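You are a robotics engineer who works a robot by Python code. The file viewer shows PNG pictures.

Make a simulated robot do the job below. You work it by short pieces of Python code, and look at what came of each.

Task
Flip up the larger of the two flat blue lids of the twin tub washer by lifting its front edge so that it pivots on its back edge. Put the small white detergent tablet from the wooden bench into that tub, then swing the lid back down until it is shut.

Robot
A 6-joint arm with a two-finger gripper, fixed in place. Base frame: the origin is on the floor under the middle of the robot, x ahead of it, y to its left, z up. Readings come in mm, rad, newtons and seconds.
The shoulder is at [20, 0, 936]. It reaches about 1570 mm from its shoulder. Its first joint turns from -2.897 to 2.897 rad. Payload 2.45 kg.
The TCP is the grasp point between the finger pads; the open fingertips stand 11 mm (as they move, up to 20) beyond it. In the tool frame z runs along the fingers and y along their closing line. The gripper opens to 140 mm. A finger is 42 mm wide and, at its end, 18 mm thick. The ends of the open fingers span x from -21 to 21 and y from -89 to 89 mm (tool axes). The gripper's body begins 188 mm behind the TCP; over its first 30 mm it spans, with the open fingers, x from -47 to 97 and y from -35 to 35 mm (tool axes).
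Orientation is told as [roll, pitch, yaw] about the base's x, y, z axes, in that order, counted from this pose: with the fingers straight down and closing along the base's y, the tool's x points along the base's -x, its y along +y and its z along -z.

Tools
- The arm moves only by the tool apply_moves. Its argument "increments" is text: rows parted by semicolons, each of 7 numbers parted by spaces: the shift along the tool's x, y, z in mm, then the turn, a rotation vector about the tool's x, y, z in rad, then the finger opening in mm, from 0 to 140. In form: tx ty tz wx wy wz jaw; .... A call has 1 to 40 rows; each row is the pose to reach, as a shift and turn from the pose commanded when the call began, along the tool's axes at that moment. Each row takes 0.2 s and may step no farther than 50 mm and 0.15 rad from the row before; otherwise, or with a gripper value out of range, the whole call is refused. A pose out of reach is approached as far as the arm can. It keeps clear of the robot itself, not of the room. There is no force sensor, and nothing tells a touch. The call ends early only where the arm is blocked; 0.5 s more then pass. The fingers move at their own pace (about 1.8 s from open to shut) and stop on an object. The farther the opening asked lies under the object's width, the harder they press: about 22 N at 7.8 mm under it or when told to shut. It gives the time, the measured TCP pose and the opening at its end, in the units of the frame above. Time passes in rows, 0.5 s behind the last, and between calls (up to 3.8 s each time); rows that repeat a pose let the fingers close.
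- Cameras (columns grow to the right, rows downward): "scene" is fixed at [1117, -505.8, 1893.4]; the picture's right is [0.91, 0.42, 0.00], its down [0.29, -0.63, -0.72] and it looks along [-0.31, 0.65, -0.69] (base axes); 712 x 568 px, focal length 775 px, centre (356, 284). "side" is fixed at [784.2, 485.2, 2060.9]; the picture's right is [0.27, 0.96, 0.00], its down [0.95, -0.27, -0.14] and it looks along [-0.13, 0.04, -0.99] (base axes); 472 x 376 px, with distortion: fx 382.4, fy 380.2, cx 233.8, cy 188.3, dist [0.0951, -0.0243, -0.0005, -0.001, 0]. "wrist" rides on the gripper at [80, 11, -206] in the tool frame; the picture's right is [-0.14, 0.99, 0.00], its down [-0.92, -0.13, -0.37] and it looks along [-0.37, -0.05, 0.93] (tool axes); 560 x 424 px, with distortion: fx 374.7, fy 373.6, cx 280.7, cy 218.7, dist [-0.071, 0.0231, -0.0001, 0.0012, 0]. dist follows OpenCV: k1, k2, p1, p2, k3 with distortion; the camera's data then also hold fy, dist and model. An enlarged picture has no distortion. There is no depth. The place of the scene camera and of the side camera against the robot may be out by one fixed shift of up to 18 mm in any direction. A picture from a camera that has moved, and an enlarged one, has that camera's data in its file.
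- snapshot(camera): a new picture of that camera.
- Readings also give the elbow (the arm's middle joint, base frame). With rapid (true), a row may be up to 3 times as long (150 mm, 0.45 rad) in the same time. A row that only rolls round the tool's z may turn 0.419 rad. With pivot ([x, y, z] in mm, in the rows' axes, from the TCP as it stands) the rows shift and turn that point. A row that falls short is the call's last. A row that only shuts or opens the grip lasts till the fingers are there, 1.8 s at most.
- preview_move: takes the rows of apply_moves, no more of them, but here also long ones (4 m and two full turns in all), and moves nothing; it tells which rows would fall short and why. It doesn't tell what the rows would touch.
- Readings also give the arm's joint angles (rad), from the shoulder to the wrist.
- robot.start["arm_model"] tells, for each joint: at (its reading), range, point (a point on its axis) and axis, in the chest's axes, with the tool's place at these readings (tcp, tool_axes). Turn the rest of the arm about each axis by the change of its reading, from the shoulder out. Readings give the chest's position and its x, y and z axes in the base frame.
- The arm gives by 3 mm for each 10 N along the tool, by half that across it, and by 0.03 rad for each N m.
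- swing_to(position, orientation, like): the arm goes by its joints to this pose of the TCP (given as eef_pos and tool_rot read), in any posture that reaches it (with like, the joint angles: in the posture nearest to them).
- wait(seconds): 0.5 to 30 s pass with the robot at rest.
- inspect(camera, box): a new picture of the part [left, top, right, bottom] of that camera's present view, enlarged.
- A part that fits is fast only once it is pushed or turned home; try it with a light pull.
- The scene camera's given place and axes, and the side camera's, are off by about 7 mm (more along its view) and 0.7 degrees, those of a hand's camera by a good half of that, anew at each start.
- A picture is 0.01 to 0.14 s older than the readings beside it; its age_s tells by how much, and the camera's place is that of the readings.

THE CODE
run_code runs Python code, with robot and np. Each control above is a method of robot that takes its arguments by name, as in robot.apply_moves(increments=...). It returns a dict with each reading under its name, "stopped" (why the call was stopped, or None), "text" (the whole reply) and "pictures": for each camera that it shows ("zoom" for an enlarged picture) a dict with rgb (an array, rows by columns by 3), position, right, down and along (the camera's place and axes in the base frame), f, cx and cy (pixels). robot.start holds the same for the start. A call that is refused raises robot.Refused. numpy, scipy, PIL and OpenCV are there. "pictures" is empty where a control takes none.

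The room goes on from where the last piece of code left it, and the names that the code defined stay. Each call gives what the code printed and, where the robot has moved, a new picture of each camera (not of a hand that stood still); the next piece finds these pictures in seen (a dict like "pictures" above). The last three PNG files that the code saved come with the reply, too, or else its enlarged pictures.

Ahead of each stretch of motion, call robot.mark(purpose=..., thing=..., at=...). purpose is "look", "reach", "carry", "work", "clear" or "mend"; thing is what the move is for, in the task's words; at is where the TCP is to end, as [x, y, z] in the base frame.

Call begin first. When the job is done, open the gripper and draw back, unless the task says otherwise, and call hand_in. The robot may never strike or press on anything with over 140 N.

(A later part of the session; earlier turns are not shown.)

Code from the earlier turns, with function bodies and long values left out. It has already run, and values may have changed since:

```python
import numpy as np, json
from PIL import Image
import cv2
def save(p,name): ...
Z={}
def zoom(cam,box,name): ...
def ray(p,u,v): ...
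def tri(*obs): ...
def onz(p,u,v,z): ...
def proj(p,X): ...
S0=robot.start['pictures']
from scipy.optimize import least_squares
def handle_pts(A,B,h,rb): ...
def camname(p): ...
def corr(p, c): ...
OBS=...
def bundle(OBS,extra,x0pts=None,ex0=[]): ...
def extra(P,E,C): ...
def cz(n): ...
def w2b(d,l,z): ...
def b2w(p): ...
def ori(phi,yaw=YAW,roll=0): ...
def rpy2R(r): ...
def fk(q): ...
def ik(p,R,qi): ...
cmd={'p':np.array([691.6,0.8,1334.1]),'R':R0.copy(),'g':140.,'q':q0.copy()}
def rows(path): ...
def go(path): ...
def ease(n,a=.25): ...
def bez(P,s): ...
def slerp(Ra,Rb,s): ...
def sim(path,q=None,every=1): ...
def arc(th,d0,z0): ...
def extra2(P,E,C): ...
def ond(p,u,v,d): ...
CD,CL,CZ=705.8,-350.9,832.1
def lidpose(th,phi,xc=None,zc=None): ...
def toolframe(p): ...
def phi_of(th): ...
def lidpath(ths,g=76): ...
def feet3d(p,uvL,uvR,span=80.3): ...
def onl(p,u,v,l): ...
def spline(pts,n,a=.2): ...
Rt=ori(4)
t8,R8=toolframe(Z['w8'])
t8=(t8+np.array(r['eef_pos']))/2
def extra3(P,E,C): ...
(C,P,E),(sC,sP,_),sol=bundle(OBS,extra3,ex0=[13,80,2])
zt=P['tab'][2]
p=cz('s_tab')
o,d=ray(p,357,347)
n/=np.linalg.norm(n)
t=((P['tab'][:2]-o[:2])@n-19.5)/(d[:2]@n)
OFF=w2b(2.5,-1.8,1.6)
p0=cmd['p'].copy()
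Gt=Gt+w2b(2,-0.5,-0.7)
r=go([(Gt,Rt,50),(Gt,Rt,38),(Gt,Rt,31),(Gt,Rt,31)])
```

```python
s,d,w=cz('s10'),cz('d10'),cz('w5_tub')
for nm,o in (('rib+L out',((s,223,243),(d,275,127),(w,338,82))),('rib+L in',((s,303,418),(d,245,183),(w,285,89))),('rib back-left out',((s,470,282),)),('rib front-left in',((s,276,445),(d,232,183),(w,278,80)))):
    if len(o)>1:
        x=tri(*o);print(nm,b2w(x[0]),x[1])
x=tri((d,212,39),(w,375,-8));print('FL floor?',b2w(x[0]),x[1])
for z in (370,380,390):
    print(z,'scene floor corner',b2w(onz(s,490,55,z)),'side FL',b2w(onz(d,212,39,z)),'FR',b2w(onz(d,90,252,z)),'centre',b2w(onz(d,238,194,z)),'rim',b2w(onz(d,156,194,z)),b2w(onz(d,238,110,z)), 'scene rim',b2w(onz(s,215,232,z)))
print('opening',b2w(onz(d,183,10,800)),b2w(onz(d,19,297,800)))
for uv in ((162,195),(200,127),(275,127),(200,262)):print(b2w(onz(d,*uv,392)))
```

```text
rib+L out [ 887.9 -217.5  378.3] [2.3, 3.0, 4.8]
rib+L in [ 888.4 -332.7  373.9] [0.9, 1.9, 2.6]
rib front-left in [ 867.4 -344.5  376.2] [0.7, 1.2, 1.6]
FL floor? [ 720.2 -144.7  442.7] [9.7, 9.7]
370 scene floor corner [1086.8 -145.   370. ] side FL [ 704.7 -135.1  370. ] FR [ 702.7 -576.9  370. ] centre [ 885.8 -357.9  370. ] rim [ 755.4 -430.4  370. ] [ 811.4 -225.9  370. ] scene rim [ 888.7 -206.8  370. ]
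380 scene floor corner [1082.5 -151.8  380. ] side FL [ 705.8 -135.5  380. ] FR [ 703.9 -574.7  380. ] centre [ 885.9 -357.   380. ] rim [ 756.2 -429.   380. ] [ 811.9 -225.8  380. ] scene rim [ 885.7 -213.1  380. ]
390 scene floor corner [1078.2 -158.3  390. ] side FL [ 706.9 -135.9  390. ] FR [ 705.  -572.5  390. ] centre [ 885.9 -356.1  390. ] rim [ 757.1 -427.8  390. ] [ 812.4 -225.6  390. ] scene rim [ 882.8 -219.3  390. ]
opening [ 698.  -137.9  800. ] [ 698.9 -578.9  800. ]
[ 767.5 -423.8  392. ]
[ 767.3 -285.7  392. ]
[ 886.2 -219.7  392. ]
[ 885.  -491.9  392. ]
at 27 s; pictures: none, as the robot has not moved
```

```python
OFF=w2b(0.5,-0.8,1.5)
Rp=ori(0,np.radians(15));SPOT=np.array([834.,-446.])
pts=[cmd['p'],w2b(1079,440,715),w2b(1030,372,795),w2b(930,150,872),w2b(862,-80,890),w2b(838,-280,872),w2b(834,-410,790),w2b(834,-446,680),w2b(*SPOT,560),w2b(*SPOT,460)]
X,s,Ln=spline(pts,38,.15);print(Ln)
Rc=cmd['R'].copy()
sm=lambda t:(lambda u:u*u*(3-2*u))(np.clip(t,0,1))
path=[(x,slerp(Rc,Rp,sm((t-.08)/.6)),31) for x,t in zip(X,s)]
q=sim(path,every=2)
rows(path)
qf=ik(w2b(*SPOT,388),Rp,q);pts_=fk(qf)[2];wr,el=pts_[5],pts_[3]
print('forearm at rim',b2w(wr+(el-wr)*(804-wr[2])/(el[2]-wr[2])),b2w(wr),b2w(pts_[4]),b2w(el),qf.round(2))
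```

```text
1358.3890918190846
0 [1084.1  443.1  676.3] [-1.2   1.08  0.    1.   -0.03  1.    0.43] dq 0.01 wrist [1061.8  443.1  995.5] elb [ 600.7  241.9 1222.9]
2 [1078.6  439.5  717.3] [-1.19  1.04  0.    1.02 -0.03  1.02  0.43] dq 0.03 wrist [1056.2  439.5 1036.5] elb [ 589.2  236.3 1249.7]
4 [1051.6  403.6  770.6] [-1.17  0.94  0.    1.14 -0.03  1.01  0.41] dq 0.07 wrist [1029.3  403.6 1089.8] elb [ 561.7  211.2 1311.7]
6 [1014.1  345.5  810.7] [-1.14  0.83  0.    1.29 -0.03  0.96  0.39] dq 0.07 wrist [ 992.5  345.7 1130. ] elb [ 527.8  174.9 1374.3]
8 [981.4 278.6 840.3] [-1.08  0.74  0.    1.42 -0.02  0.93  0.37] dq 0.06 wrist [ 961.5  279.2 1159.6] elb [ 497.2  135.5 1421.6]
10 [951.9 207.1 861.5] [-1.02  0.66  0.    1.52 -0.02  0.91  0.37] dq 0.05 wrist [ 934.5  208.1 1181. ] elb [ 469.9   96.  1457.3]
12 [923.7 133.1 874.2] [-0.95  0.6   0.    1.61 -0.01  0.89  0.36] dq 0.04 wrist [ 909.3  134.4 1193.9] elb [ 445.8   57.6 1483.8]
14 [898.   57.5 882.7] [-0.87  0.56  0.    1.67 -0.01  0.87  0.35] dq 0.04 wrist [ 887.    59.  1202.5] elb [ 425.3   20.4 1502.8]
16 [876.2 -19.4 888.4] [-0.78  0.53  0.    1.72 -0.01  0.87  0.34] dq 0.04 wrist [ 868.4  -18.1 1208.3] elb [ 409.3  -15.9 1515. ]
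18 [858.5 -97.7 889.8] [-0.69  0.52  0.    1.74 -0.    0.87  0.31] dq 0.05 wrist [ 853.7  -96.7 1209.8] elb [ 399.5  -52.  1520.4]
20 [ 847.  -176.9  885.4] [-0.59  0.52  0.    1.74 -0.    0.87  0.27] dq 0.05 wrist [ 844.7 -176.4 1205.4] elb [ 397.9  -89.1 1517.8]
22 [ 839.7 -256.2  875.9] [-0.5   0.55  0.    1.71  0.    0.88  0.22] dq 0.05 wrist [ 839.1 -256.1 1195.9] elb [ 402.4 -128.  1508.5]
24 [ 835.4 -332.7  853.4] [-0.41  0.59  0.    1.68  0.    0.87  0.15] dq 0.04 wrist [ 835.4 -332.6 1173.4] elb [ 414.1 -169.2 1490.5]
26 [ 834.1 -397.1  806.3] [-0.35  0.66  0.    1.65  0.    0.83  0.08] dq 0.04 wrist [ 834.1 -397.1 1126.3] elb [ 435.8 -211.1 1460.3]
28 [ 834.  -435.4  736.4] [-0.31  0.74  0.    1.64  0.    0.76  0.05] dq 0.04 wrist [ 834.  -435.4 1056.4] elb [ 464.9 -245.7 1420.5]
30 [ 834.  -446.   657.4] [-0.3   0.82  0.    1.64  0.    0.68  0.04] dq 0.05 wrist [ 834.  -446.   977.4] elb [ 496.7 -268.3 1376.7]
32 [ 834.  -446.   577.3] [-0.3   0.91  0.    1.64  0.    0.59  0.04] dq 0.04 wrist [ 834.  -446.   897.3] elb [ 528.5 -285.  1328.1]
34 [ 834.  -446.   506.7] [-0.3   0.99  0.    1.63  0.    0.52  0.04] dq 0.04 wrist [ 834.  -446.   826.7] elb [ 554.9 -299.  1279.8]
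36 [ 834.  -446.   465.4] [-0.3   1.04  0.    1.62  0.    0.49  0.04] dq 0.02 wrist [ 834.  -446.   785.4] elb [ 569.2 -306.5 1249.3]
37 [ 834. -446.  460.] [-0.3   1.04  0.    1.62  0.    0.48  0.04] dq 0.01 wrist [ 834. -446.  780.] elb [ 571.  -307.5 1245.2]
forearm at rim [ 785.8 -420.6  804. ] [ 834. -446.  708.] [ 696.5 -373.5 1048.1] [ 593.1 -319.1 1188.3] [-0.3   1.13  0.    1.58  0.    0.43  0.04]
at 27 s; pictures: none, as the robot has not moved
```

```python
robot.mark(purpose='carry',thing='detergent tablet into the larger tub',at=w2b(*SPOT,392).round(1).tolist())
r=go(path)
Z['w11']=robot.snapshot(camera='wrist')['pictures']['wrist']
zoom('wrist',[90,0,470,287],'w11z')
zoom('side',[130,190,280,350],'d11')
```

```text
stopped None t 35.2 pos [907.7, 273.9, 461.0] w [ 836.3 -446.7  461. ] err(w) [ 2.3 -0.7  1. ] roterr [ 0.005  -0.003   0.0018] gap 37.7 q [-0.302, 1.045, 0.0, 1.613, -0.01, 0.483, 0.051]
w11z {'position': array([826.9, 265.4, 667.7]), 'right': array([-0.122 ,  0.9926, -0.0053]), 'down': array([0.9218, 0.1153, 0.3702]), 'along': array([ 0.368 ,  0.0402, -0.9289]), 'f': 528.3, 'cx': 281.7, 'cy': 321.3, 'age_s': 0.045, 'rgb': (420, 560, 3)}
d11 {'position': array([ 784.2,  485.2, 2060.9]), 'right': array([0.2741, 0.9617, 0.    ]), 'down': array([ 0.9523, -0.2714, -0.1396]), 'along': array([-0.1342,  0.0383, -0.9902]), 'f': 908.8, 'cx': 303.4, 'cy': -4.2, 'age_s': 0.123, 'rgb': (376, 472, 3)}
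at 35 s; pictures: scene, wrist, side, w11z.png, d11.png
```

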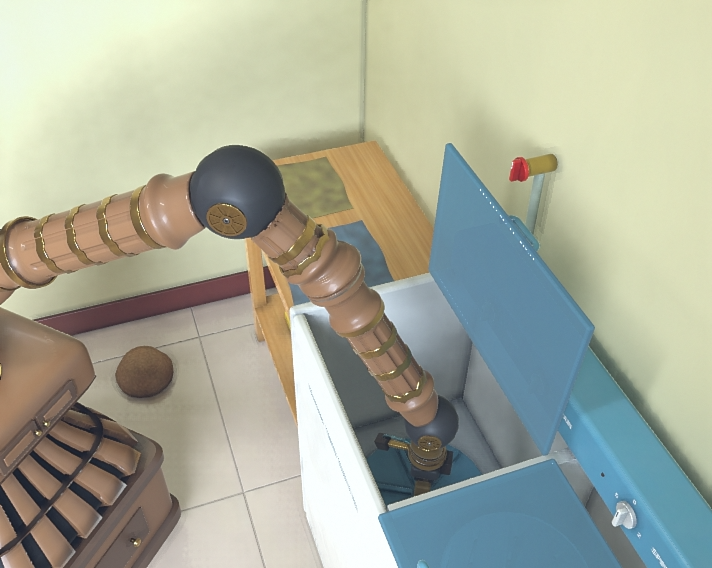

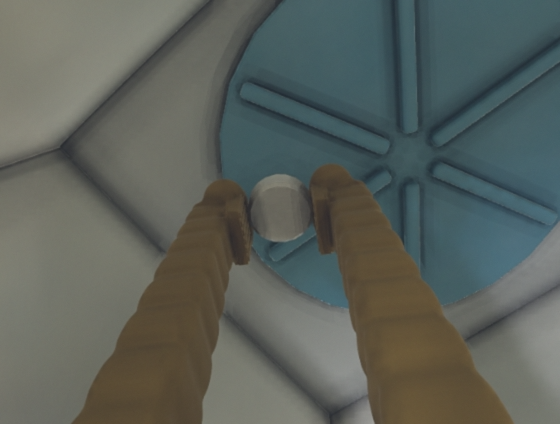

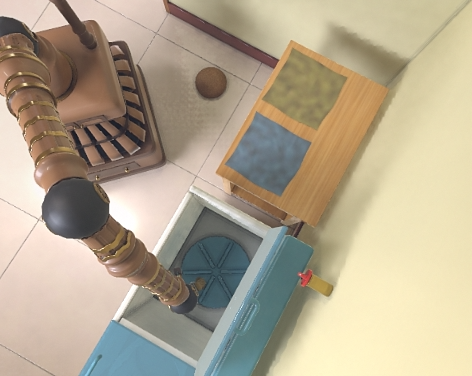

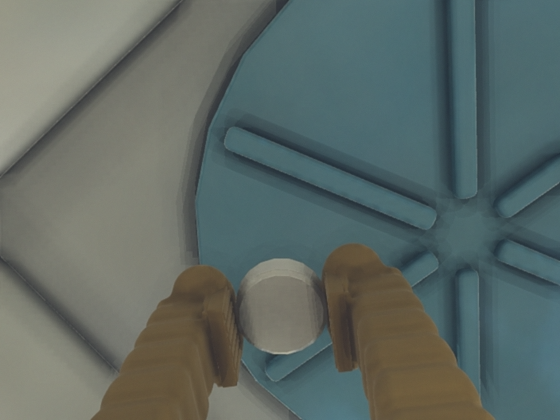

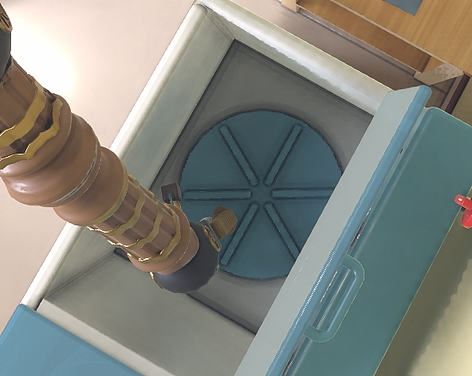

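```python
rim=[('w11z',u,v) for u,v in ((285,0),(245,55),(212,125),(197,200),(203,258),(250,365),(300,417))]+[('w11',u,v) for u,v in ((335,305),(450,305),(510,273),(555,225))]
rim+=[('d10',u,v) for u,v in ((156,194),(238,110),(180,135),(180,255),(238,279),(300,137))]
rim+=[('s10',u,v) for u,v in ((215,232),(300,222),(400,237),(500,287),(570,368),(100,299))]
def f(x):return [np.linalg.norm(onz_(cz(n),u,v,x[3])[:2]-x[:2])-x[2] for n,u,v in rim]
def onz_(p,u,v,z):
    o,d=ray(p,u,v);return o+d*(z-o[2])/d[2]
c0=w2b(886,-356,0);sl_=least_squares(f,[c0[0],c0[1],149,372]);print(b2w([*sl_.x[:2],sl_.x[3]]),sl_.x[2],np.round(sl_.fun,1))
s,d,w=cz('s10'),cz('d10'),cz('w11')
for nm,o in (('rib+L in',((s,303,418),(d,245,183),(w,437,141))),('rib FL in',((s,276,445),(d,232,183),(w,409,128))),('rib BL in',((s,347,425),(d,251,194),(w,438,168))),('rib BL out',((s,470,282),(w,551,219))),('rib FR out',((d,162,195),(w,245,91)))):
    x=tri(*o);print(nm,b2w(x[0]),x[1])
print('floor corner FR',[ (b2w(x[0]),x[1]) for x in [tri((d,90,252),(w,62,148))]])
print(b2w(toolframe(Z['w11'])[0]))
im=Z['w11']['rgb'].copy();im=cv2.convertScaleAbs(im,alpha=1.6)
for dl_ in (0,):
    q=np.array([proj(w,w2b(SPOT[0]+20*np.cos(a),SPOT[1]+20*np.sin(a),372)) for a in np.linspace(0,2*np.pi,30)])
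    cv2.polylines(im,[(q*16).astype(np.int32)],False,(255,0,0),1,cv2.LINE_AA,4)
Image.fromarray(im).resize((1120,848)).save('ov.png')
```

```text
[ 887.1 -356.8  370. ] 150.69705335221192 [ 2.   0.6  0.2  0.2 -1.7 -2.5  0.3 -0.4  2.4  1.8 -0.2  0.1  0.5  0.9
  0.4 -0.7  0.3 -0.8 -1.9 -1.1  0.7 -0.1 -1.1]
rib+L in [ 887.6 -334.   375.4] [0.5, 0.3, 0.7]
rib FL in [ 866.6 -345.6  376.3] [1.1, 0.1, 1.2]
rib BL in [ 907.1 -345.3  376. ] [1.4, 1.0, 1.7]
rib BL out [1007.6 -286.5  374.8] [0.3, 0.3]
rib FR out [ 767.2 -426.1  381.4] [1.1, 1.1]
floor corner FR [(array([ 703.1, -580.2,  357.2]), [1.9, 1.9])]
[ 836.8 -446.1  461.9]
at 35 s; pictures: ov.png
```

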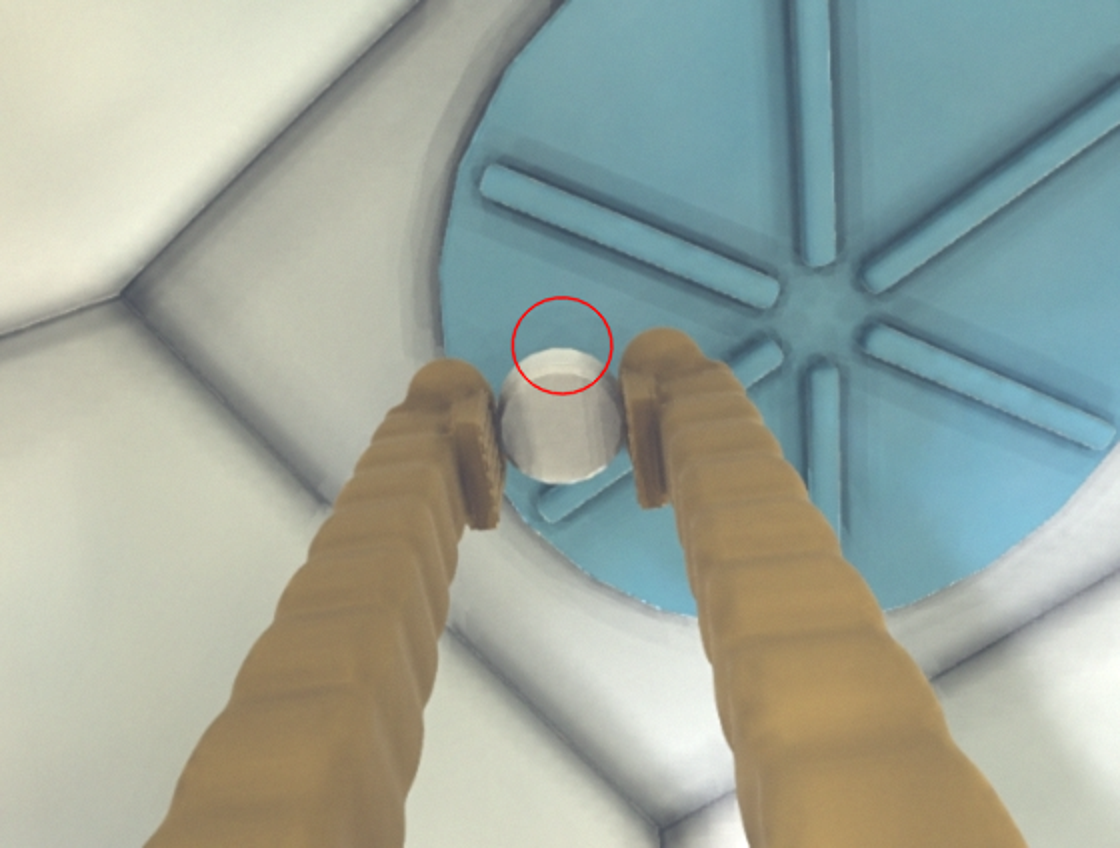

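```python
Gp=w2b(834.5,-446,390.5)
p0=cmd['p'].copy()
path=[(p0+(Gp-p0)*s,Rp,31) for s in ease(7,.4)]+[(Gp,Rp,31)]
r=go(path)
zoom('wrist',[190,140,380,284],'w12')
robot.mark(purpose='clear',thing='detergent tablet',at=Gp.round(1).tolist())
r=go([(Gp,Rp,54)])
zoom('wrist',[190,140,380,284],'w13')
```

```text
stopped None t 36.9 pos [908.0, 273.3, 394.5] w [ 836.1 -447.3  394.5] err(w) [ 1.6 -1.3  4. ] roterr [ 0.005  -0.004   0.0028] gap 37.7 q [-0.3, 1.127, 0.0, 1.58, -0.01, 0.431, 0.051]
w12 {'position': array([826.1, 264.3, 599.5]), 'right': array([-0.1206,  0.9927, -0.005 ]), 'down': array([0.9215, 0.1138, 0.3711]), 'along': array([ 0.3689,  0.0402, -0.9286]), 'f': 1081.8, 'cx': 267.6, 'cy': 229.6, 'age_s': 0.033, 'rgb': (420, 560, 3)}
stopped None t 37.9 pos [907.5, 273.6, 393.2] w [ 835.9 -446.8  393.2] err(w) [ 1.4 -0.8  2.7] roterr [ 0.001  -0.003   0.0048] gap 53.2 q [-0.3, 1.127, 0.0, 1.58, 0.002, 0.433, 0.038]
w13 {'position': array([827.7, 264.5, 598.3]), 'right': array([-0.1208,  0.9926,  0.0014]), 'down': array([0.9221, 0.1117, 0.3705]), 'along': array([ 0.3676,  0.0461, -0.9289]), 'f': 1081.8, 'cx': 267.6, 'cy': 229.6, 'age_s': 0.036, 'rgb': (420, 560, 3)}
at 38 s; pictures: scene, wrist, side, w12.png, w13.png
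```

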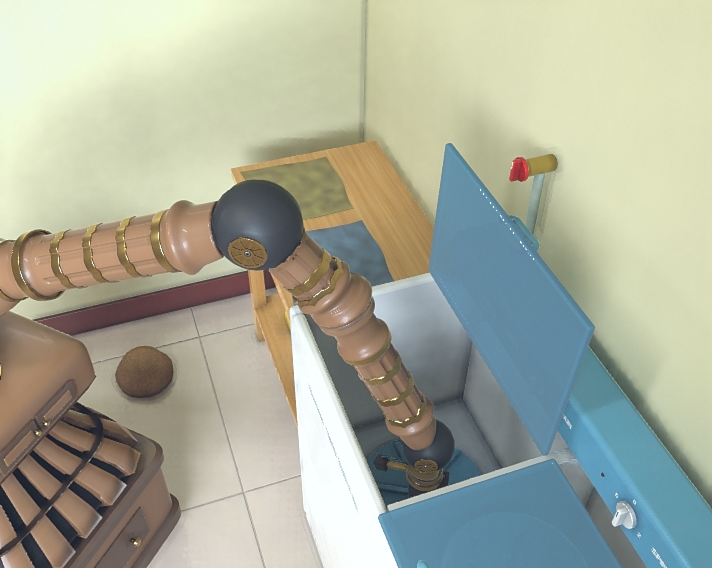

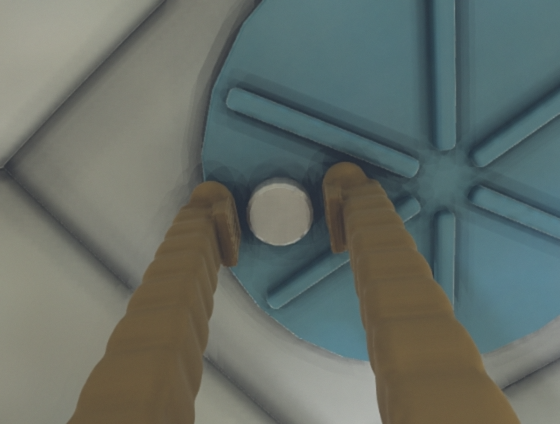

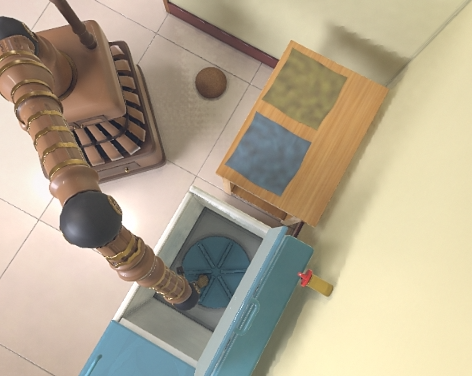

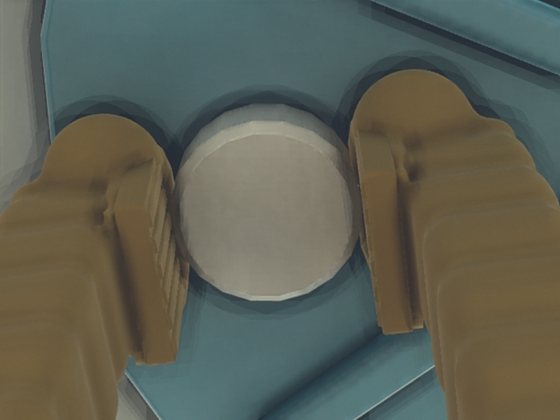

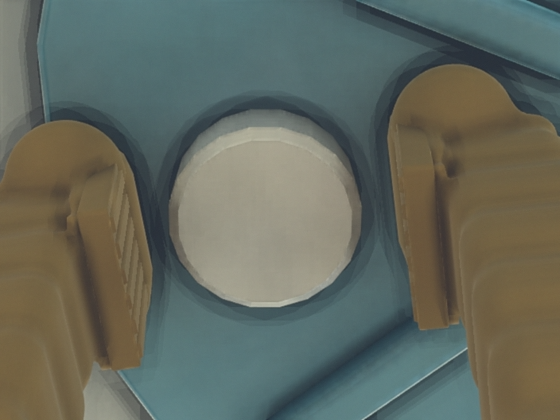

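```python
p=zoom('scene',[500,310,680,470],'s14_R')
s=cz('s14_R');print(onl(s,360,62,-584),onl(s,200,508,-584))
w=cz('w7')
a,b=feet3d(w,(393,20),(92,55));print('legs',a,b)
zh=(a[2]+b[2])/2
print('bar outer',b2w(onz(w,260,122,zh)),'inner',b2w(onz(w,254,82,zh)))
w=cz('w6');print('bar outer',b2w(onz(w,265,183,1085)),'inner',b2w(onz(w,260,146,1085)))
for th in (91,91.4,92):print(th,np.round(arc(th,CD,CZ),1),np.round(arc(th,CD,841.5),1))
```

```text
s14_R {'position': array([1117. , -505.8, 1893.4]), 'right': array([0.9054, 0.4245, 0.    ]), 'down': array([ 0.2949, -0.6291, -0.7193]), 'along': array([-0.3053,  0.6512, -0.6948]), 'f': 2752.3, 'cx': -474.7, 'cy': -92.3, 'age_s': 0.092, 'rgb': (568, 712, 3)}
[ 988.5 -584.  1111.1] [ 980.8 -584.   808.9]
legs [1003.2 -311.  1085.6] [1001.1 -391.2 1085.4]
bar outer [1025.4 -349.4 1085.5] inner [1014.2 -349.4 1085.5]
bar outer [1025.6 -349.4 1085. ] inner [1014.5 -349.2 1085. ]
91 [1012.5 1086.2] [1021.9 1086.1]
91.4 [1014.4 1086. ] [1023.8 1085.8]
92 [1017.3 1085.7] [1026.7 1085.4]
at 38 s; pictures: s14_R.png
```

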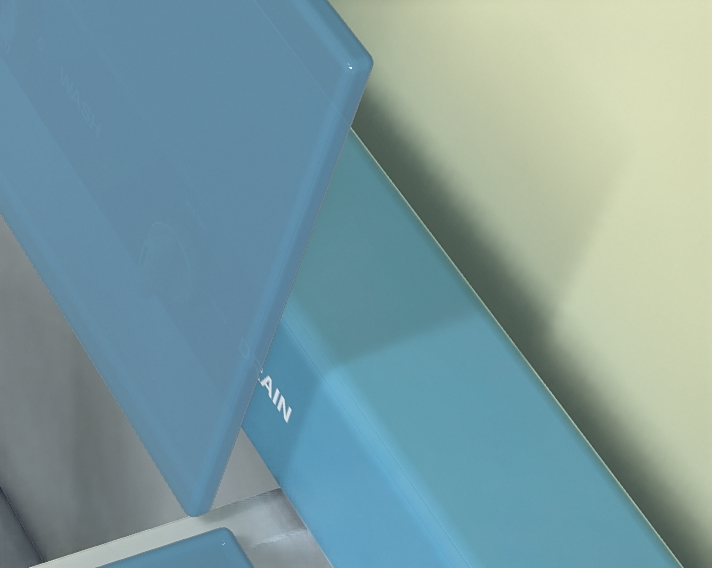

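```python
HING=np.array([981.7,810.3]);TH0=91.5;CL=-351.2
OFF=w2b(0.3,-0.3,1.8)
Gc,Rc2=lidpose(TH0,-8);print(b2w(Gc))
PREc=Gc-Rc2[:,2]*45+w2b(5,0,0)
pts=[cmd['p'],w2b(834.5,-446,540),w2b(835,-445,720),w2b(842,-428,900),w2b(868,-395,1070),w2b(925,-365,1165),w2b(985,-353,1182),w2b(1022,-351,1165),PREc]
X,s,Ln=spline(pts,27,.17);print(Ln)
Rc=cmd['R'].copy()
path=[(x,slerp(Rc,Rc2,sm((t-.4)/.55)),54+(112-54)*sm((t-.35)/.45)) for x,t in zip(X,s)]
q=sim(path,every=2)
robot.mark(purpose='reach',thing='handle of the open blue lid',at=Gc.round(1).tolist())
r=go(path)
zoom('wrist',[150,80,430,290],'w15')
```

```text
[1018.1 -350.9 1082.6]
947.9037258760769
0 [ 834.5 -446.   397.4] [-0.3   1.12  0.    1.58  0.    0.44  0.04] dq 0.01 wrist [ 834.5 -446.   717.4] elb [ 590.6 -317.6 1195.7]
2 [ 834.5 -446.   447.2] [-0.3   1.06  0.    1.61  0.    0.47  0.04] dq 0.04 wrist [ 834.5 -446.   767.2] elb [ 575.4 -309.6 1235.2]
4 [ 834.5 -446.   524.2] [-0.3   0.97  0.    1.64  0.    0.54  0.04] dq 0.05 wrist [ 834.5 -446.   844.2] elb [ 548.7 -295.5 1292. ]
6 [ 834.6 -445.9  604.4] [-0.3   0.88  0.    1.65  0.    0.62  0.04] dq 0.04 wrist [ 834.6 -445.8  924.4] elb [ 518.1 -279.3 1345. ]
8 [ 834.8 -445.3  684.5] [-0.3   0.79  0.    1.64  0.    0.71  0.04] dq 0.05 wrist [ 834.8 -445.3 1004.5] elb [ 486.1 -262.1 1391.3]
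10 [ 835.6 -443.1  764.5] [-0.3   0.72  0.    1.62  0.    0.81  0.04] dq 0.05 wrist [ 835.6 -443.1 1084.5] elb [ 454.4 -244.1 1430.8]
12 [ 838.5 -435.   844.2] [-0.31  0.65  0.    1.58 -0.    0.92  0.02] dq 0.06 wrist [ 841.  -435.6 1164.1] elb [ 426.9 -224.5 1462.2]
14 [ 843.9 -424.9  923.4] [-0.33  0.61  0.    1.5  -0.01  1.06 -0.04] dq 0.07 wrist [ 853.3 -426.9 1243.3] elb [ 407.2 -207.4 1483.4]
16 [ 853.6 -411.2 1001.7] [-0.35  0.58  0.    1.4  -0.02  1.22 -0.13] dq 0.08 wrist [ 872.7 -414.  1321.2] elb [ 397.6 -192.8 1495. ]
18 [ 870.3 -392.9 1077.9] [-0.38  0.58  0.    1.26 -0.03  1.39 -0.22] dq 0.09 wrist [ 899.6 -395.5 1396.5] elb [ 400.9 -180.7 1496.4]
20 [ 905.3 -373.5 1146.8] [-0.41  0.62  0.    1.06 -0.04  1.57 -0.29] dq 0.11 wrist [ 943.4 -374.9 1464.5] elb [ 428.9 -175.2 1477.8]
22 [ 972.7 -354.6 1181. ] [-0.46  0.75  0.    0.75 -0.04  1.77 -0.32] dq 0.17 wrist [1016.3 -354.8 1498. ] elb [ 499.6 -179.2 1414.2]
24 [1026.3 -350.9 1153.2] [-0.48  0.89  0.    0.54 -0.04  1.85 -0.32] dq 0.04 wrist [1070.9 -350.9 1470. ] elb [ 559.4 -187.9 1341.2]
26 [1029.4 -350.9 1127.2] [-0.48  0.88  0.    0.6  -0.04  1.79 -0.31] dq 0.02 wrist [1073.9 -350.9 1444.1] elb [ 556.1 -186.3 1346.2]
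stopped None t 43.8 pos [976.6, 477.6, 1126.4] w [1028.9 -351.1 1126.4] err(w) [-0.5 -0.2 -0.8] roterr [ 0.0004 -0.0006  0.0046] gap 111.6 q [-0.476, 0.876, 0.0, 0.606, -0.045, 1.792, -0.309]
w15 {'position': array([ 933.4,  452.2, 1341.6]), 'right': array([-0.5991,  0.8003, -0.0224]), 'down': array([0.7745, 0.5864, 0.2372]), 'along': array([ 0.203 ,  0.1247, -0.9712]), 'f': 734.7, 'cx': 261.5, 'cy': 277.9, 'age_s': 0.022, 'rgb': (420, 560, 3)}
at 44 s; pictures: scene, wrist, side, w15.png
```

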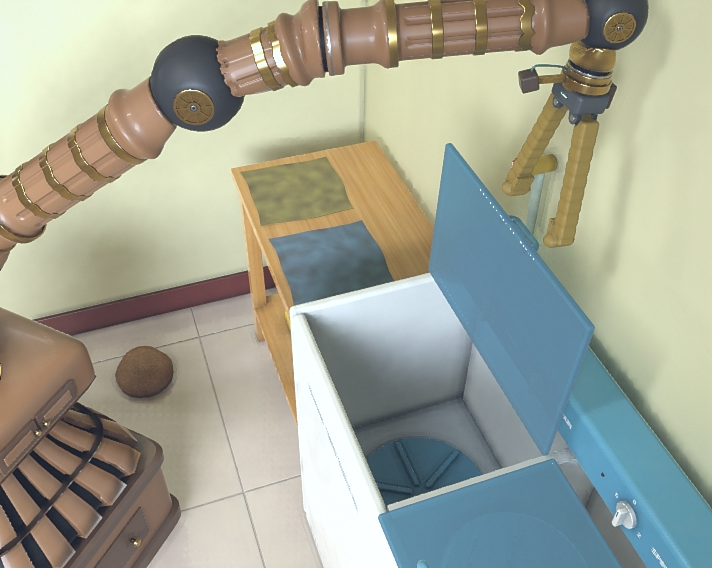

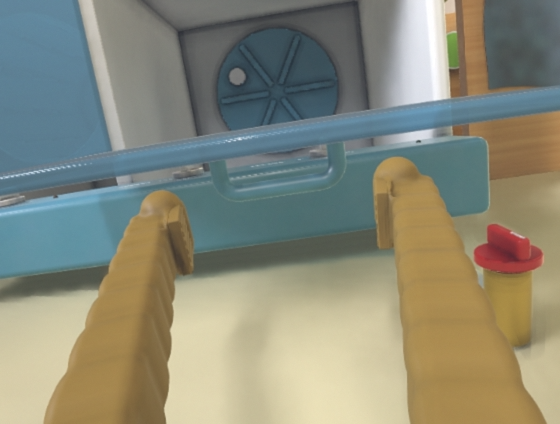

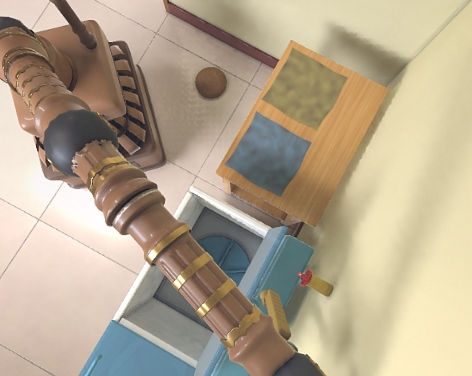

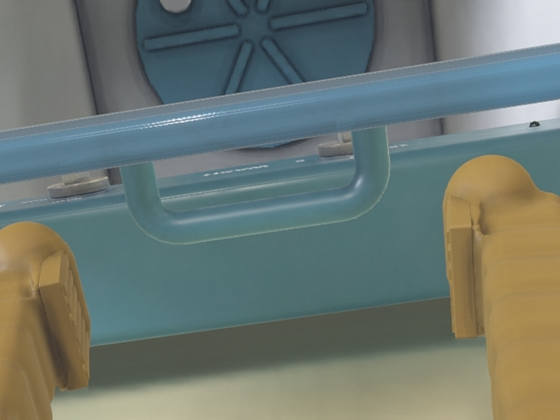

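```python
w=cz('w15');a,b=feet3d(w,(369,142),(139,175));print(a,b,b2w(onz(w,265,233,1085.4)),b2w(onz(w,261,202,1085.4)))
assert abs((a[1]+b[1])/2-CL)<3 and abs(b2w(onz(w,265,233,1085.4))[0]-1025.5)<3
OFF=w2b(0,-0.2,1.0)
Gc,Rc2=lidpose(TH0,-8)
p0=cmd['p'].copy()
path=[(p0+(Gc-p0)*s,Rc2,112-6*s) for s in ease(6,.4)]+[(Gc,Rc2,104),(Gc,Rc2,90),(Gc,Rc2,76),(Gc,Rc2,76)]
r=go(path)
zoom('wrist',[150,120,430,300],'w16')
zoom('scene',[490,190,610,285],'s16')
```

```text
[1000.6 -310.7 1083.7] [1000.5 -391.  1083.7] [1026.6 -350.3 1085.4] [1015.6 -350.2 1085.4]
stopped None t 47.0 pos [967.7, 471.8, 1084.2] w [1018.5 -348.9 1084.2] err(w) [0.1 2.1 0.8] roterr [ 0.0035 -0.0026 -0.0033] gap 90.8 q [-0.475, 0.829, 0.0, 0.778, -0.045, 1.663, -0.314]
w16 {'position': array([ 923.9,  443.7, 1298.9]), 'right': array([-0.606 ,  0.7952, -0.0224]), 'down': array([0.7688, 0.5926, 0.2402]), 'along': array([ 0.2043,  0.1283, -0.9705]), 'f': 738.9, 'cx': 261.4, 'cy': 227.4, 'age_s': 0.028, 'rgb': (420, 560, 3)}
s16 {'position': array([1117. , -505.8, 1893.4]), 'right': array([0.9054, 0.4245, 0.    ]), 'down': array([ 0.2949, -0.6291, -0.7193]), 'along': array([-0.3053,  0.6512, -0.6948]), 'f': 4600.0, 'cx': -795.1, 'cy': 559.9, 'age_s': 0.085, 'rgb': (568, 712, 3)}
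at 47 s; pictures: scene, wrist, side, w16.png, s16.png
```

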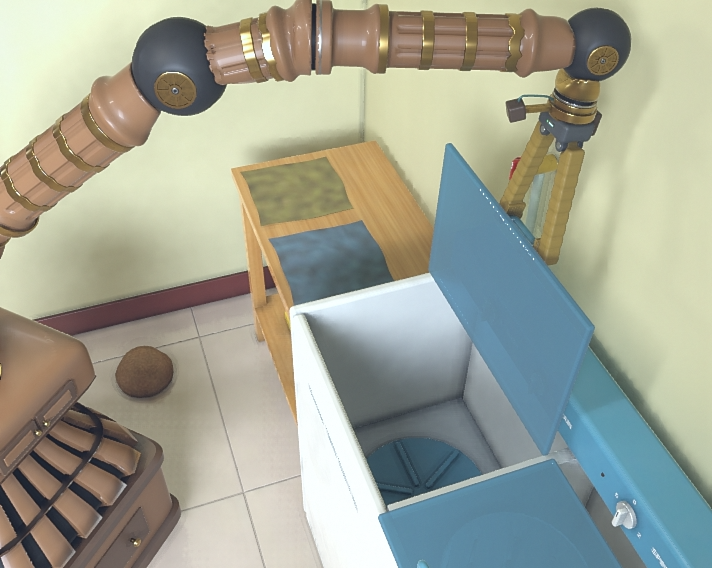

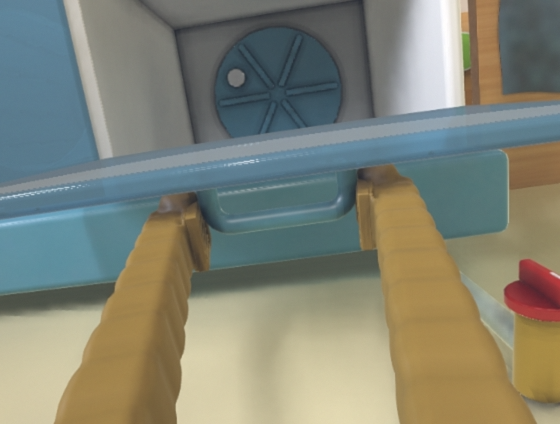

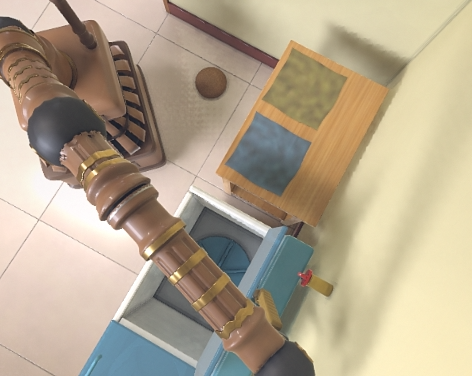

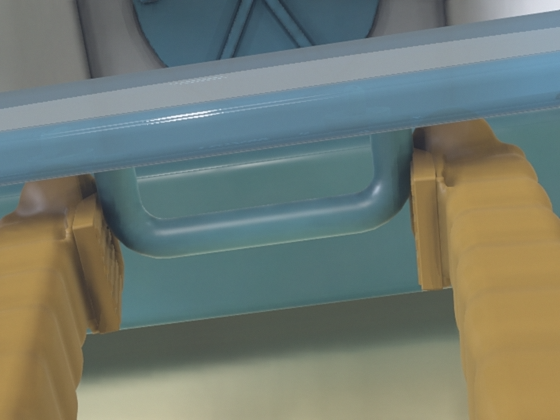

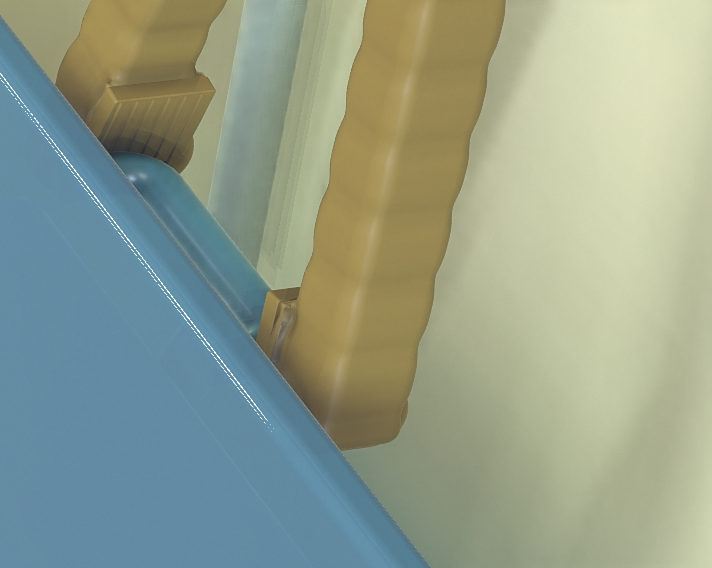

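```python
AE=53
def phi_c(th):
    k=AE+8;h=10
    if th>=k+h:return -8
    if th<=k-h:return AE-th
    return -8+(k+h-th)**2/(4*h)
def closepath(ths,g=76):return [(*lidpose(t,phi_c(t)),g) for t in ths]
robot.mark(purpose='work',thing='larger blue lid: swing it down until shut',at=lidpose(0,AE)[0].round(1).tolist())
path=closepath(TH0+(48-TH0)*ease(14,.25))
r=go(path)
zoom('wrist',[150,120,430,300],'w17')
q=sim(closepath(48-48*ease(24,.2)),every=2)
```

```text
stopped None t 50.2 pos [828.8, 331.9, 1029.7] w [ 821.4 -349.9 1029.7] err(w) [0.3 1.1 0.1] roterr [ 0.0017 -0.0037 -0.0033] gap 90.5 q [-0.375, 0.428, 0.0, 1.607, 0.04, 1.021, -0.431]
w17 {'position': array([ 751.9,  269.7, 1227.8]), 'right': array([-0.6052,  0.7959,  0.011 ]), 'down': array([0.7133, 0.5362, 0.4512]), 'along': array([ 0.3533,  0.281 , -0.8923]), 'f': 738.9, 'cx': 261.4, 'cy': 227.4, 'age_s': 0.037, 'rgb': (420, 560, 3)}
0 [ 819.6 -351.  1028.5] [-0.37  0.43  0.    1.61  0.04  1.02 -0.43] dq 0.01 wrist [ 789.6 -351.  1347.1] elb [ 319.6 -146.8 1552.8]
2 [ 809.  -351.  1020.3] [-0.36  0.4   0.    1.68  0.07  0.94 -0.46] dq 0.05 wrist [ 763.5 -351.  1337.1] elb [ 303.3 -144.1 1561.2]
4 [ 793.2 -351.  1006.3] [-0.34  0.36  0.    1.77  0.13  0.81 -0.52] dq 0.07 wrist [ 723.3 -351.  1318.6] elb [ 280.2 -140.5 1572.1]
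6 [ 777.8 -351.   990.3] [-0.32  0.34  0.    1.86  0.21  0.68 -0.62] dq 0.06 wrist [ 682.6 -351.  1295.8] elb [ 260.2 -138.1 1580.6]
8 [ 763.7 -351.   973. ] [-0.29  0.31  0.    1.95  0.34  0.56 -0.75] dq 0.08 wrist [ 643.9 -351.  1269.8] elb [ 245.  -137.6 1586.2]
10 [ 751.1 -351.   954.7] [-0.27  0.3   0.    2.04  0.54  0.45 -0.97] dq 0.12 wrist [ 607.4 -351.  1240.7] elb [ 235.1 -139.6 1589.3]
12 [ 740.  -351.   935.4] [-0.24  0.3   0.    2.12  0.86  0.36 -1.3 ] dq 0.19 wrist [ 573.5 -351.  1208.7] elb [ 231.1 -144.8 1589.6]
14 [ 730.5 -351.   915.2] [-0.22  0.31  0.    2.19  1.31  0.33 -1.77] dq 0.25 wrist [ 542.3 -351.  1174.1] elb [ 233.3 -153.9 1587. ]
16 [ 722.7 -351.   894.4] [-0.19  0.33  0.    2.26  1.75  0.38 -2.23] dq 0.22 wrist [ 514. -351. 1137.] elb [ 241.8 -167.6 1580.9]
18 [ 716.6 -351.   873. ] [-0.17  0.37  0.    2.32  2.05  0.48 -2.56] dq 0.15 wrist [ 488.8 -351.  1097.7] elb [ 256.6 -186.3 1570.8]
20 [ 712.5 -351.   852.3] [-0.15  0.42  0.    2.37  2.22  0.61 -2.77] dq 0.09 wrist [ 468.  -351.1 1058.7] elb [ 276.1 -208.6 1556.4]
22 [ 710.7 -351.   839.1] [-0.13  0.45  0.    2.39  2.29  0.7  -2.86] dq 0.03 wrist [ 456.4 -351.1 1033.4] elb [ 290.7 -224.8 1544.7]
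23 [ 710.5 -351.   837.3] [-0.13  0.46  0.    2.4   2.3   0.71 -2.87] dq 0.01 wrist [ 455.  -351.1 1030. ] elb [ 292.8 -227.1 1542.9]
at 50 s; pictures: scene, wrist, side, w17.png
```

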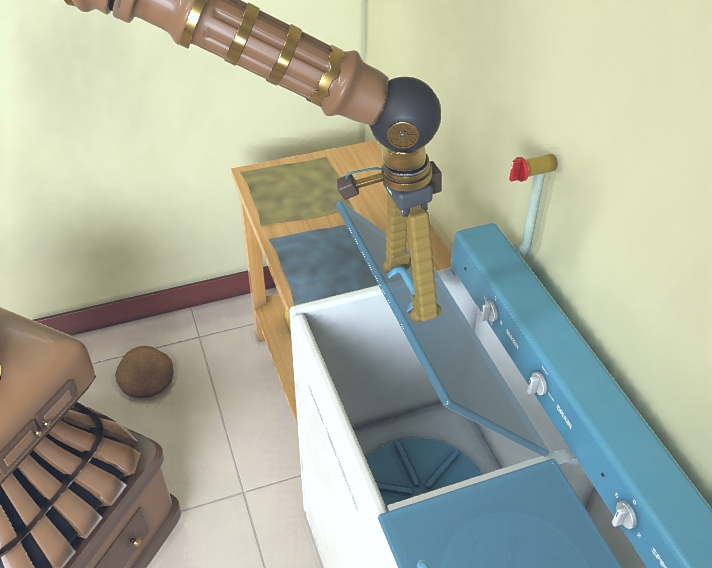

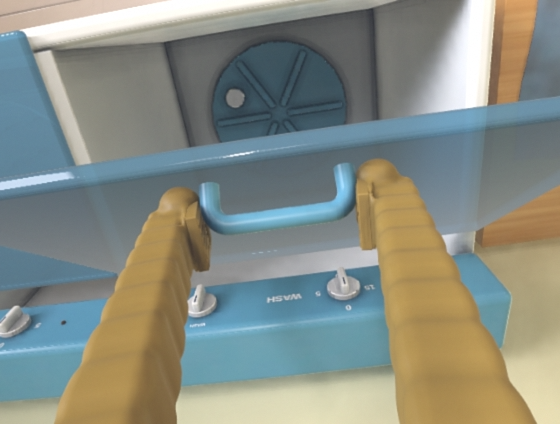

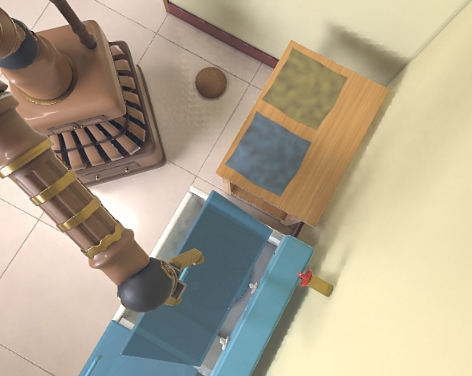

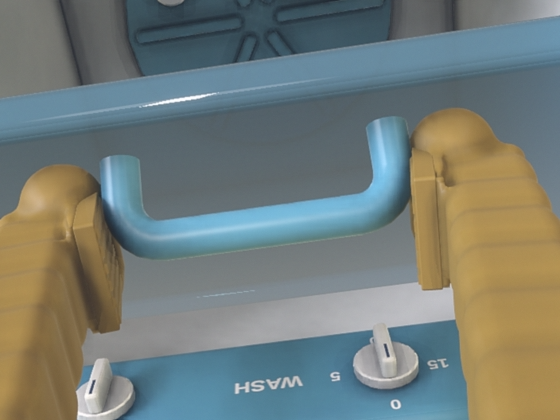

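```python
r=go(closepath(48-48*ease(24,.2)))
zoom('wrist',[150,120,430,300],'w18')
zoom('scene',[330,465,450,560],'s18')
print(feet3d(cz('w18'),(386,123),(121,161)))
```

```text
stopped None t 55.3 pos [752.5, 253.9, 840.0] w [ 712.2 -351.3  840. ] err(w) [ 1.8 -0.3  2.7] roterr [ 0.0087  0.004  -0.0063] gap 90.5 q [-0.136, 0.449, 0.0, 2.396, 2.314, 0.7, -2.88]
w18 {'position': array([591.9, 112.5, 900.5]), 'right': array([-0.6389,  0.7626,  0.101 ]), 'down': array([0.2704, 0.0998, 0.9576]), 'along': array([ 0.7202,  0.639 , -0.27  ]), 'f': 738.9, 'cx': 261.4, 'cy': 227.4, 'age_s': 0.035, 'rgb': (420, 560, 3)}
s18 {'position': array([1117. , -505.8, 1893.4]), 'right': array([0.9054, 0.4245, 0.    ]), 'down': array([ 0.2949, -0.6291, -0.7193]), 'along': array([-0.3053,  0.6512, -0.6948]), 'f': 4600.0, 'cx': 154.3, 'cy': -1071.8, 'age_s': 0.091, 'rgb': (568, 712, 3)}
(array([ 706.7, -310.9,  816. ]), array([ 707.1, -391.2,  817. ]))
at 55 s; pictures: scene, wrist, side, w18.png, s18.png
```

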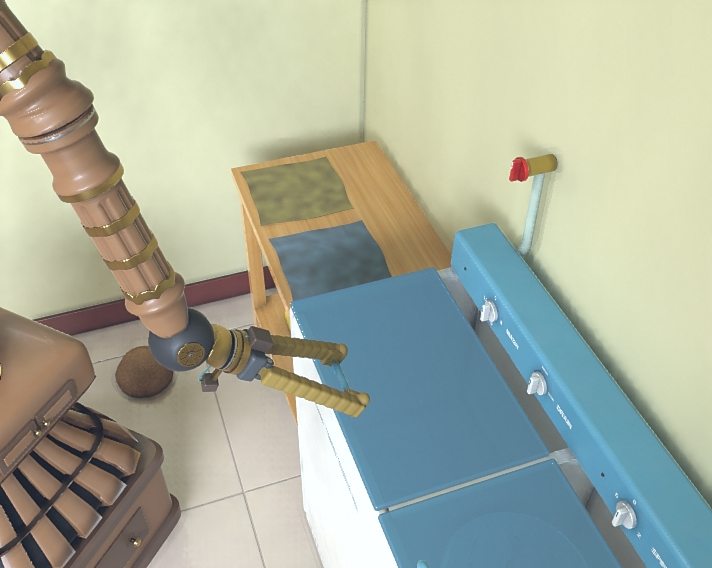

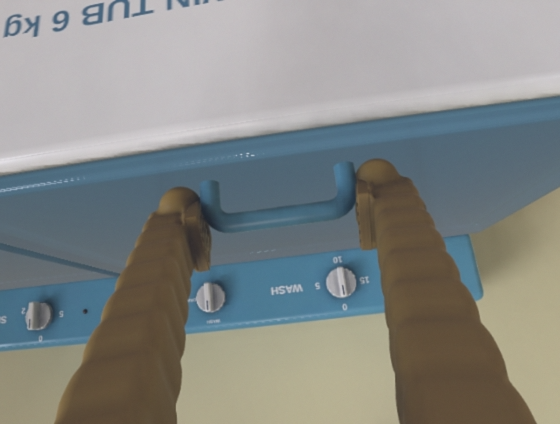

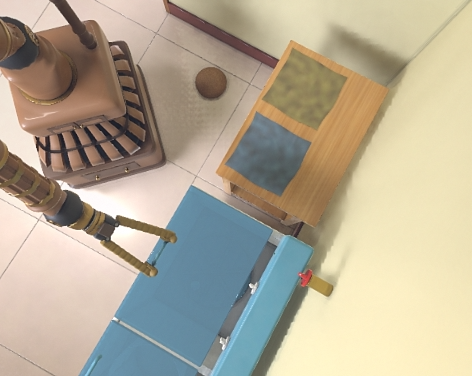

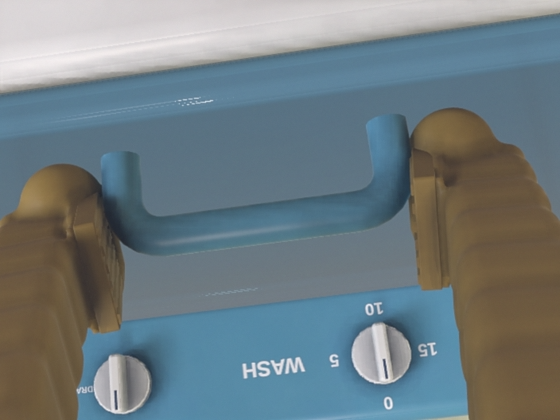

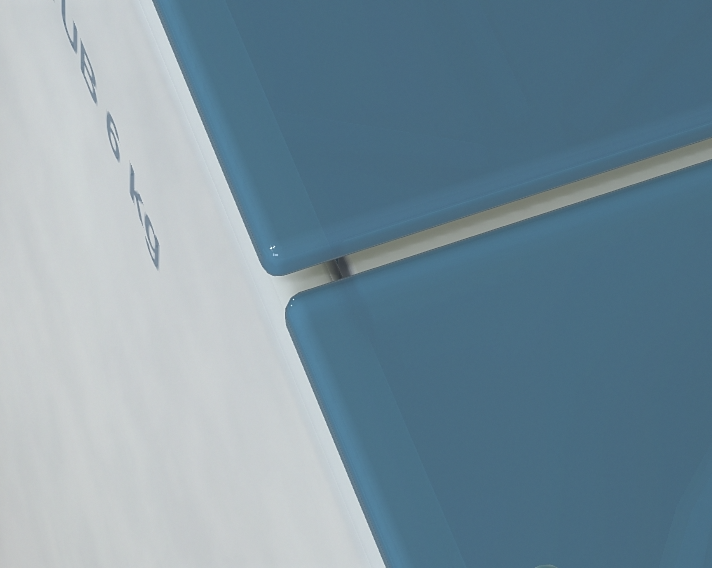

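```python
p0=cmd['p'].copy();Rr=cmd['R'].copy()
END=p0-Rr[:,2]*95+np.array([0,0,45])
robot.mark(purpose='clear',thing='larger blue lid',at=END.round(1).tolist())
path=[(p0,Rr,104),(p0,Rr,116),(p0,Rr,124),(p0+np.array([0,0,1.]),Rr,130)]
path+=[(bez([p0,p0-Rr[:,2]*60,END],s),Rr,130+10*s) for s in ease(8,.35)]
sim(path[3:],every=3)
r=go(path)
p=zoom('scene',[330,465,450,560],'s19')
print('diff to start',np.abs(p['rgb'].astype(int)-Z['s_FR']['rgb']).mean())
p=zoom('scene',[270,240,630,530],'s19_lid')
Image.fromarray(np.hstack([S0['scene']['rgb'],robot.snapshot(camera='scene')['pictures']['scene']['rgb']])).save('cmp.png')
```

```text
0 [ 710.5 -351.   838.3] [-0.13  0.45  0.    2.39  2.3   0.71 -2.87] dq 0.01 wrist [ 455.  -351.1 1031. ] elb [ 292.  -226.5 1543.5]
3 [ 680.8 -351.   864.7] [-0.1   0.39  0.    2.43  2.23  0.7  -2.82] dq 0.04 wrist [ 425.3 -351.1 1057.3] elb [ 255.3 -211.8 1563.8]
6 [ 644.6 -351.   918. ] [-0.05  0.28  0.    2.45  2.09  0.66 -2.69] dq 0.06 wrist [ 389.1 -351.1 1110.7] elb [ 191.9 -173.9 1595. ]
8 [ 634.6 -351.   939.5] [-0.04  0.24  0.    2.45  2.02  0.65 -2.62] dq 0.02 wrist [ 379.1 -351.  1132.1] elb [ 169.1 -157.2 1604.5]
stopped None t 59.4 pos [694.5, 198.5, 941.6] w [ 632.1 -349.6  941.6] err(w) [-2.6  1.4  2.1] roterr [-0.0015 -0.003  -0.0026] gap 138.1 q [-0.035, 0.234, 0.0, 2.452, 2.018, 0.651, -2.623]
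s19 {'position': array([1117. , -505.8, 1893.4]), 'right': array([0.9054, 0.4245, 0.    ]), 'down': array([ 0.2949, -0.6291, -0.7193]), 'along': array([-0.3053,  0.6512, -0.6948]), 'f': 4600.0, 'cx': 154.3, 'cy': -1071.8, 'age_s': 0.12, 'rgb': (568, 712, 3)}
diff to start 0.8463438637442633
s19_lid {'position': array([1117. , -505.8, 1893.4]), 'right': array([0.9054, 0.4245, 0.    ]), 'down': array([ 0.2949, -0.6291, -0.7193]), 'along': array([-0.3053,  0.6512, -0.6948]), 'f': 1518.5, 'cx': 171.9, 'cy': 86.2, 'age_s': 0.12, 'rgb': (568, 712, 3)}
at 59 s; pictures: scene, wrist, side, s19.png, s19_lid.png, cmp.png
```

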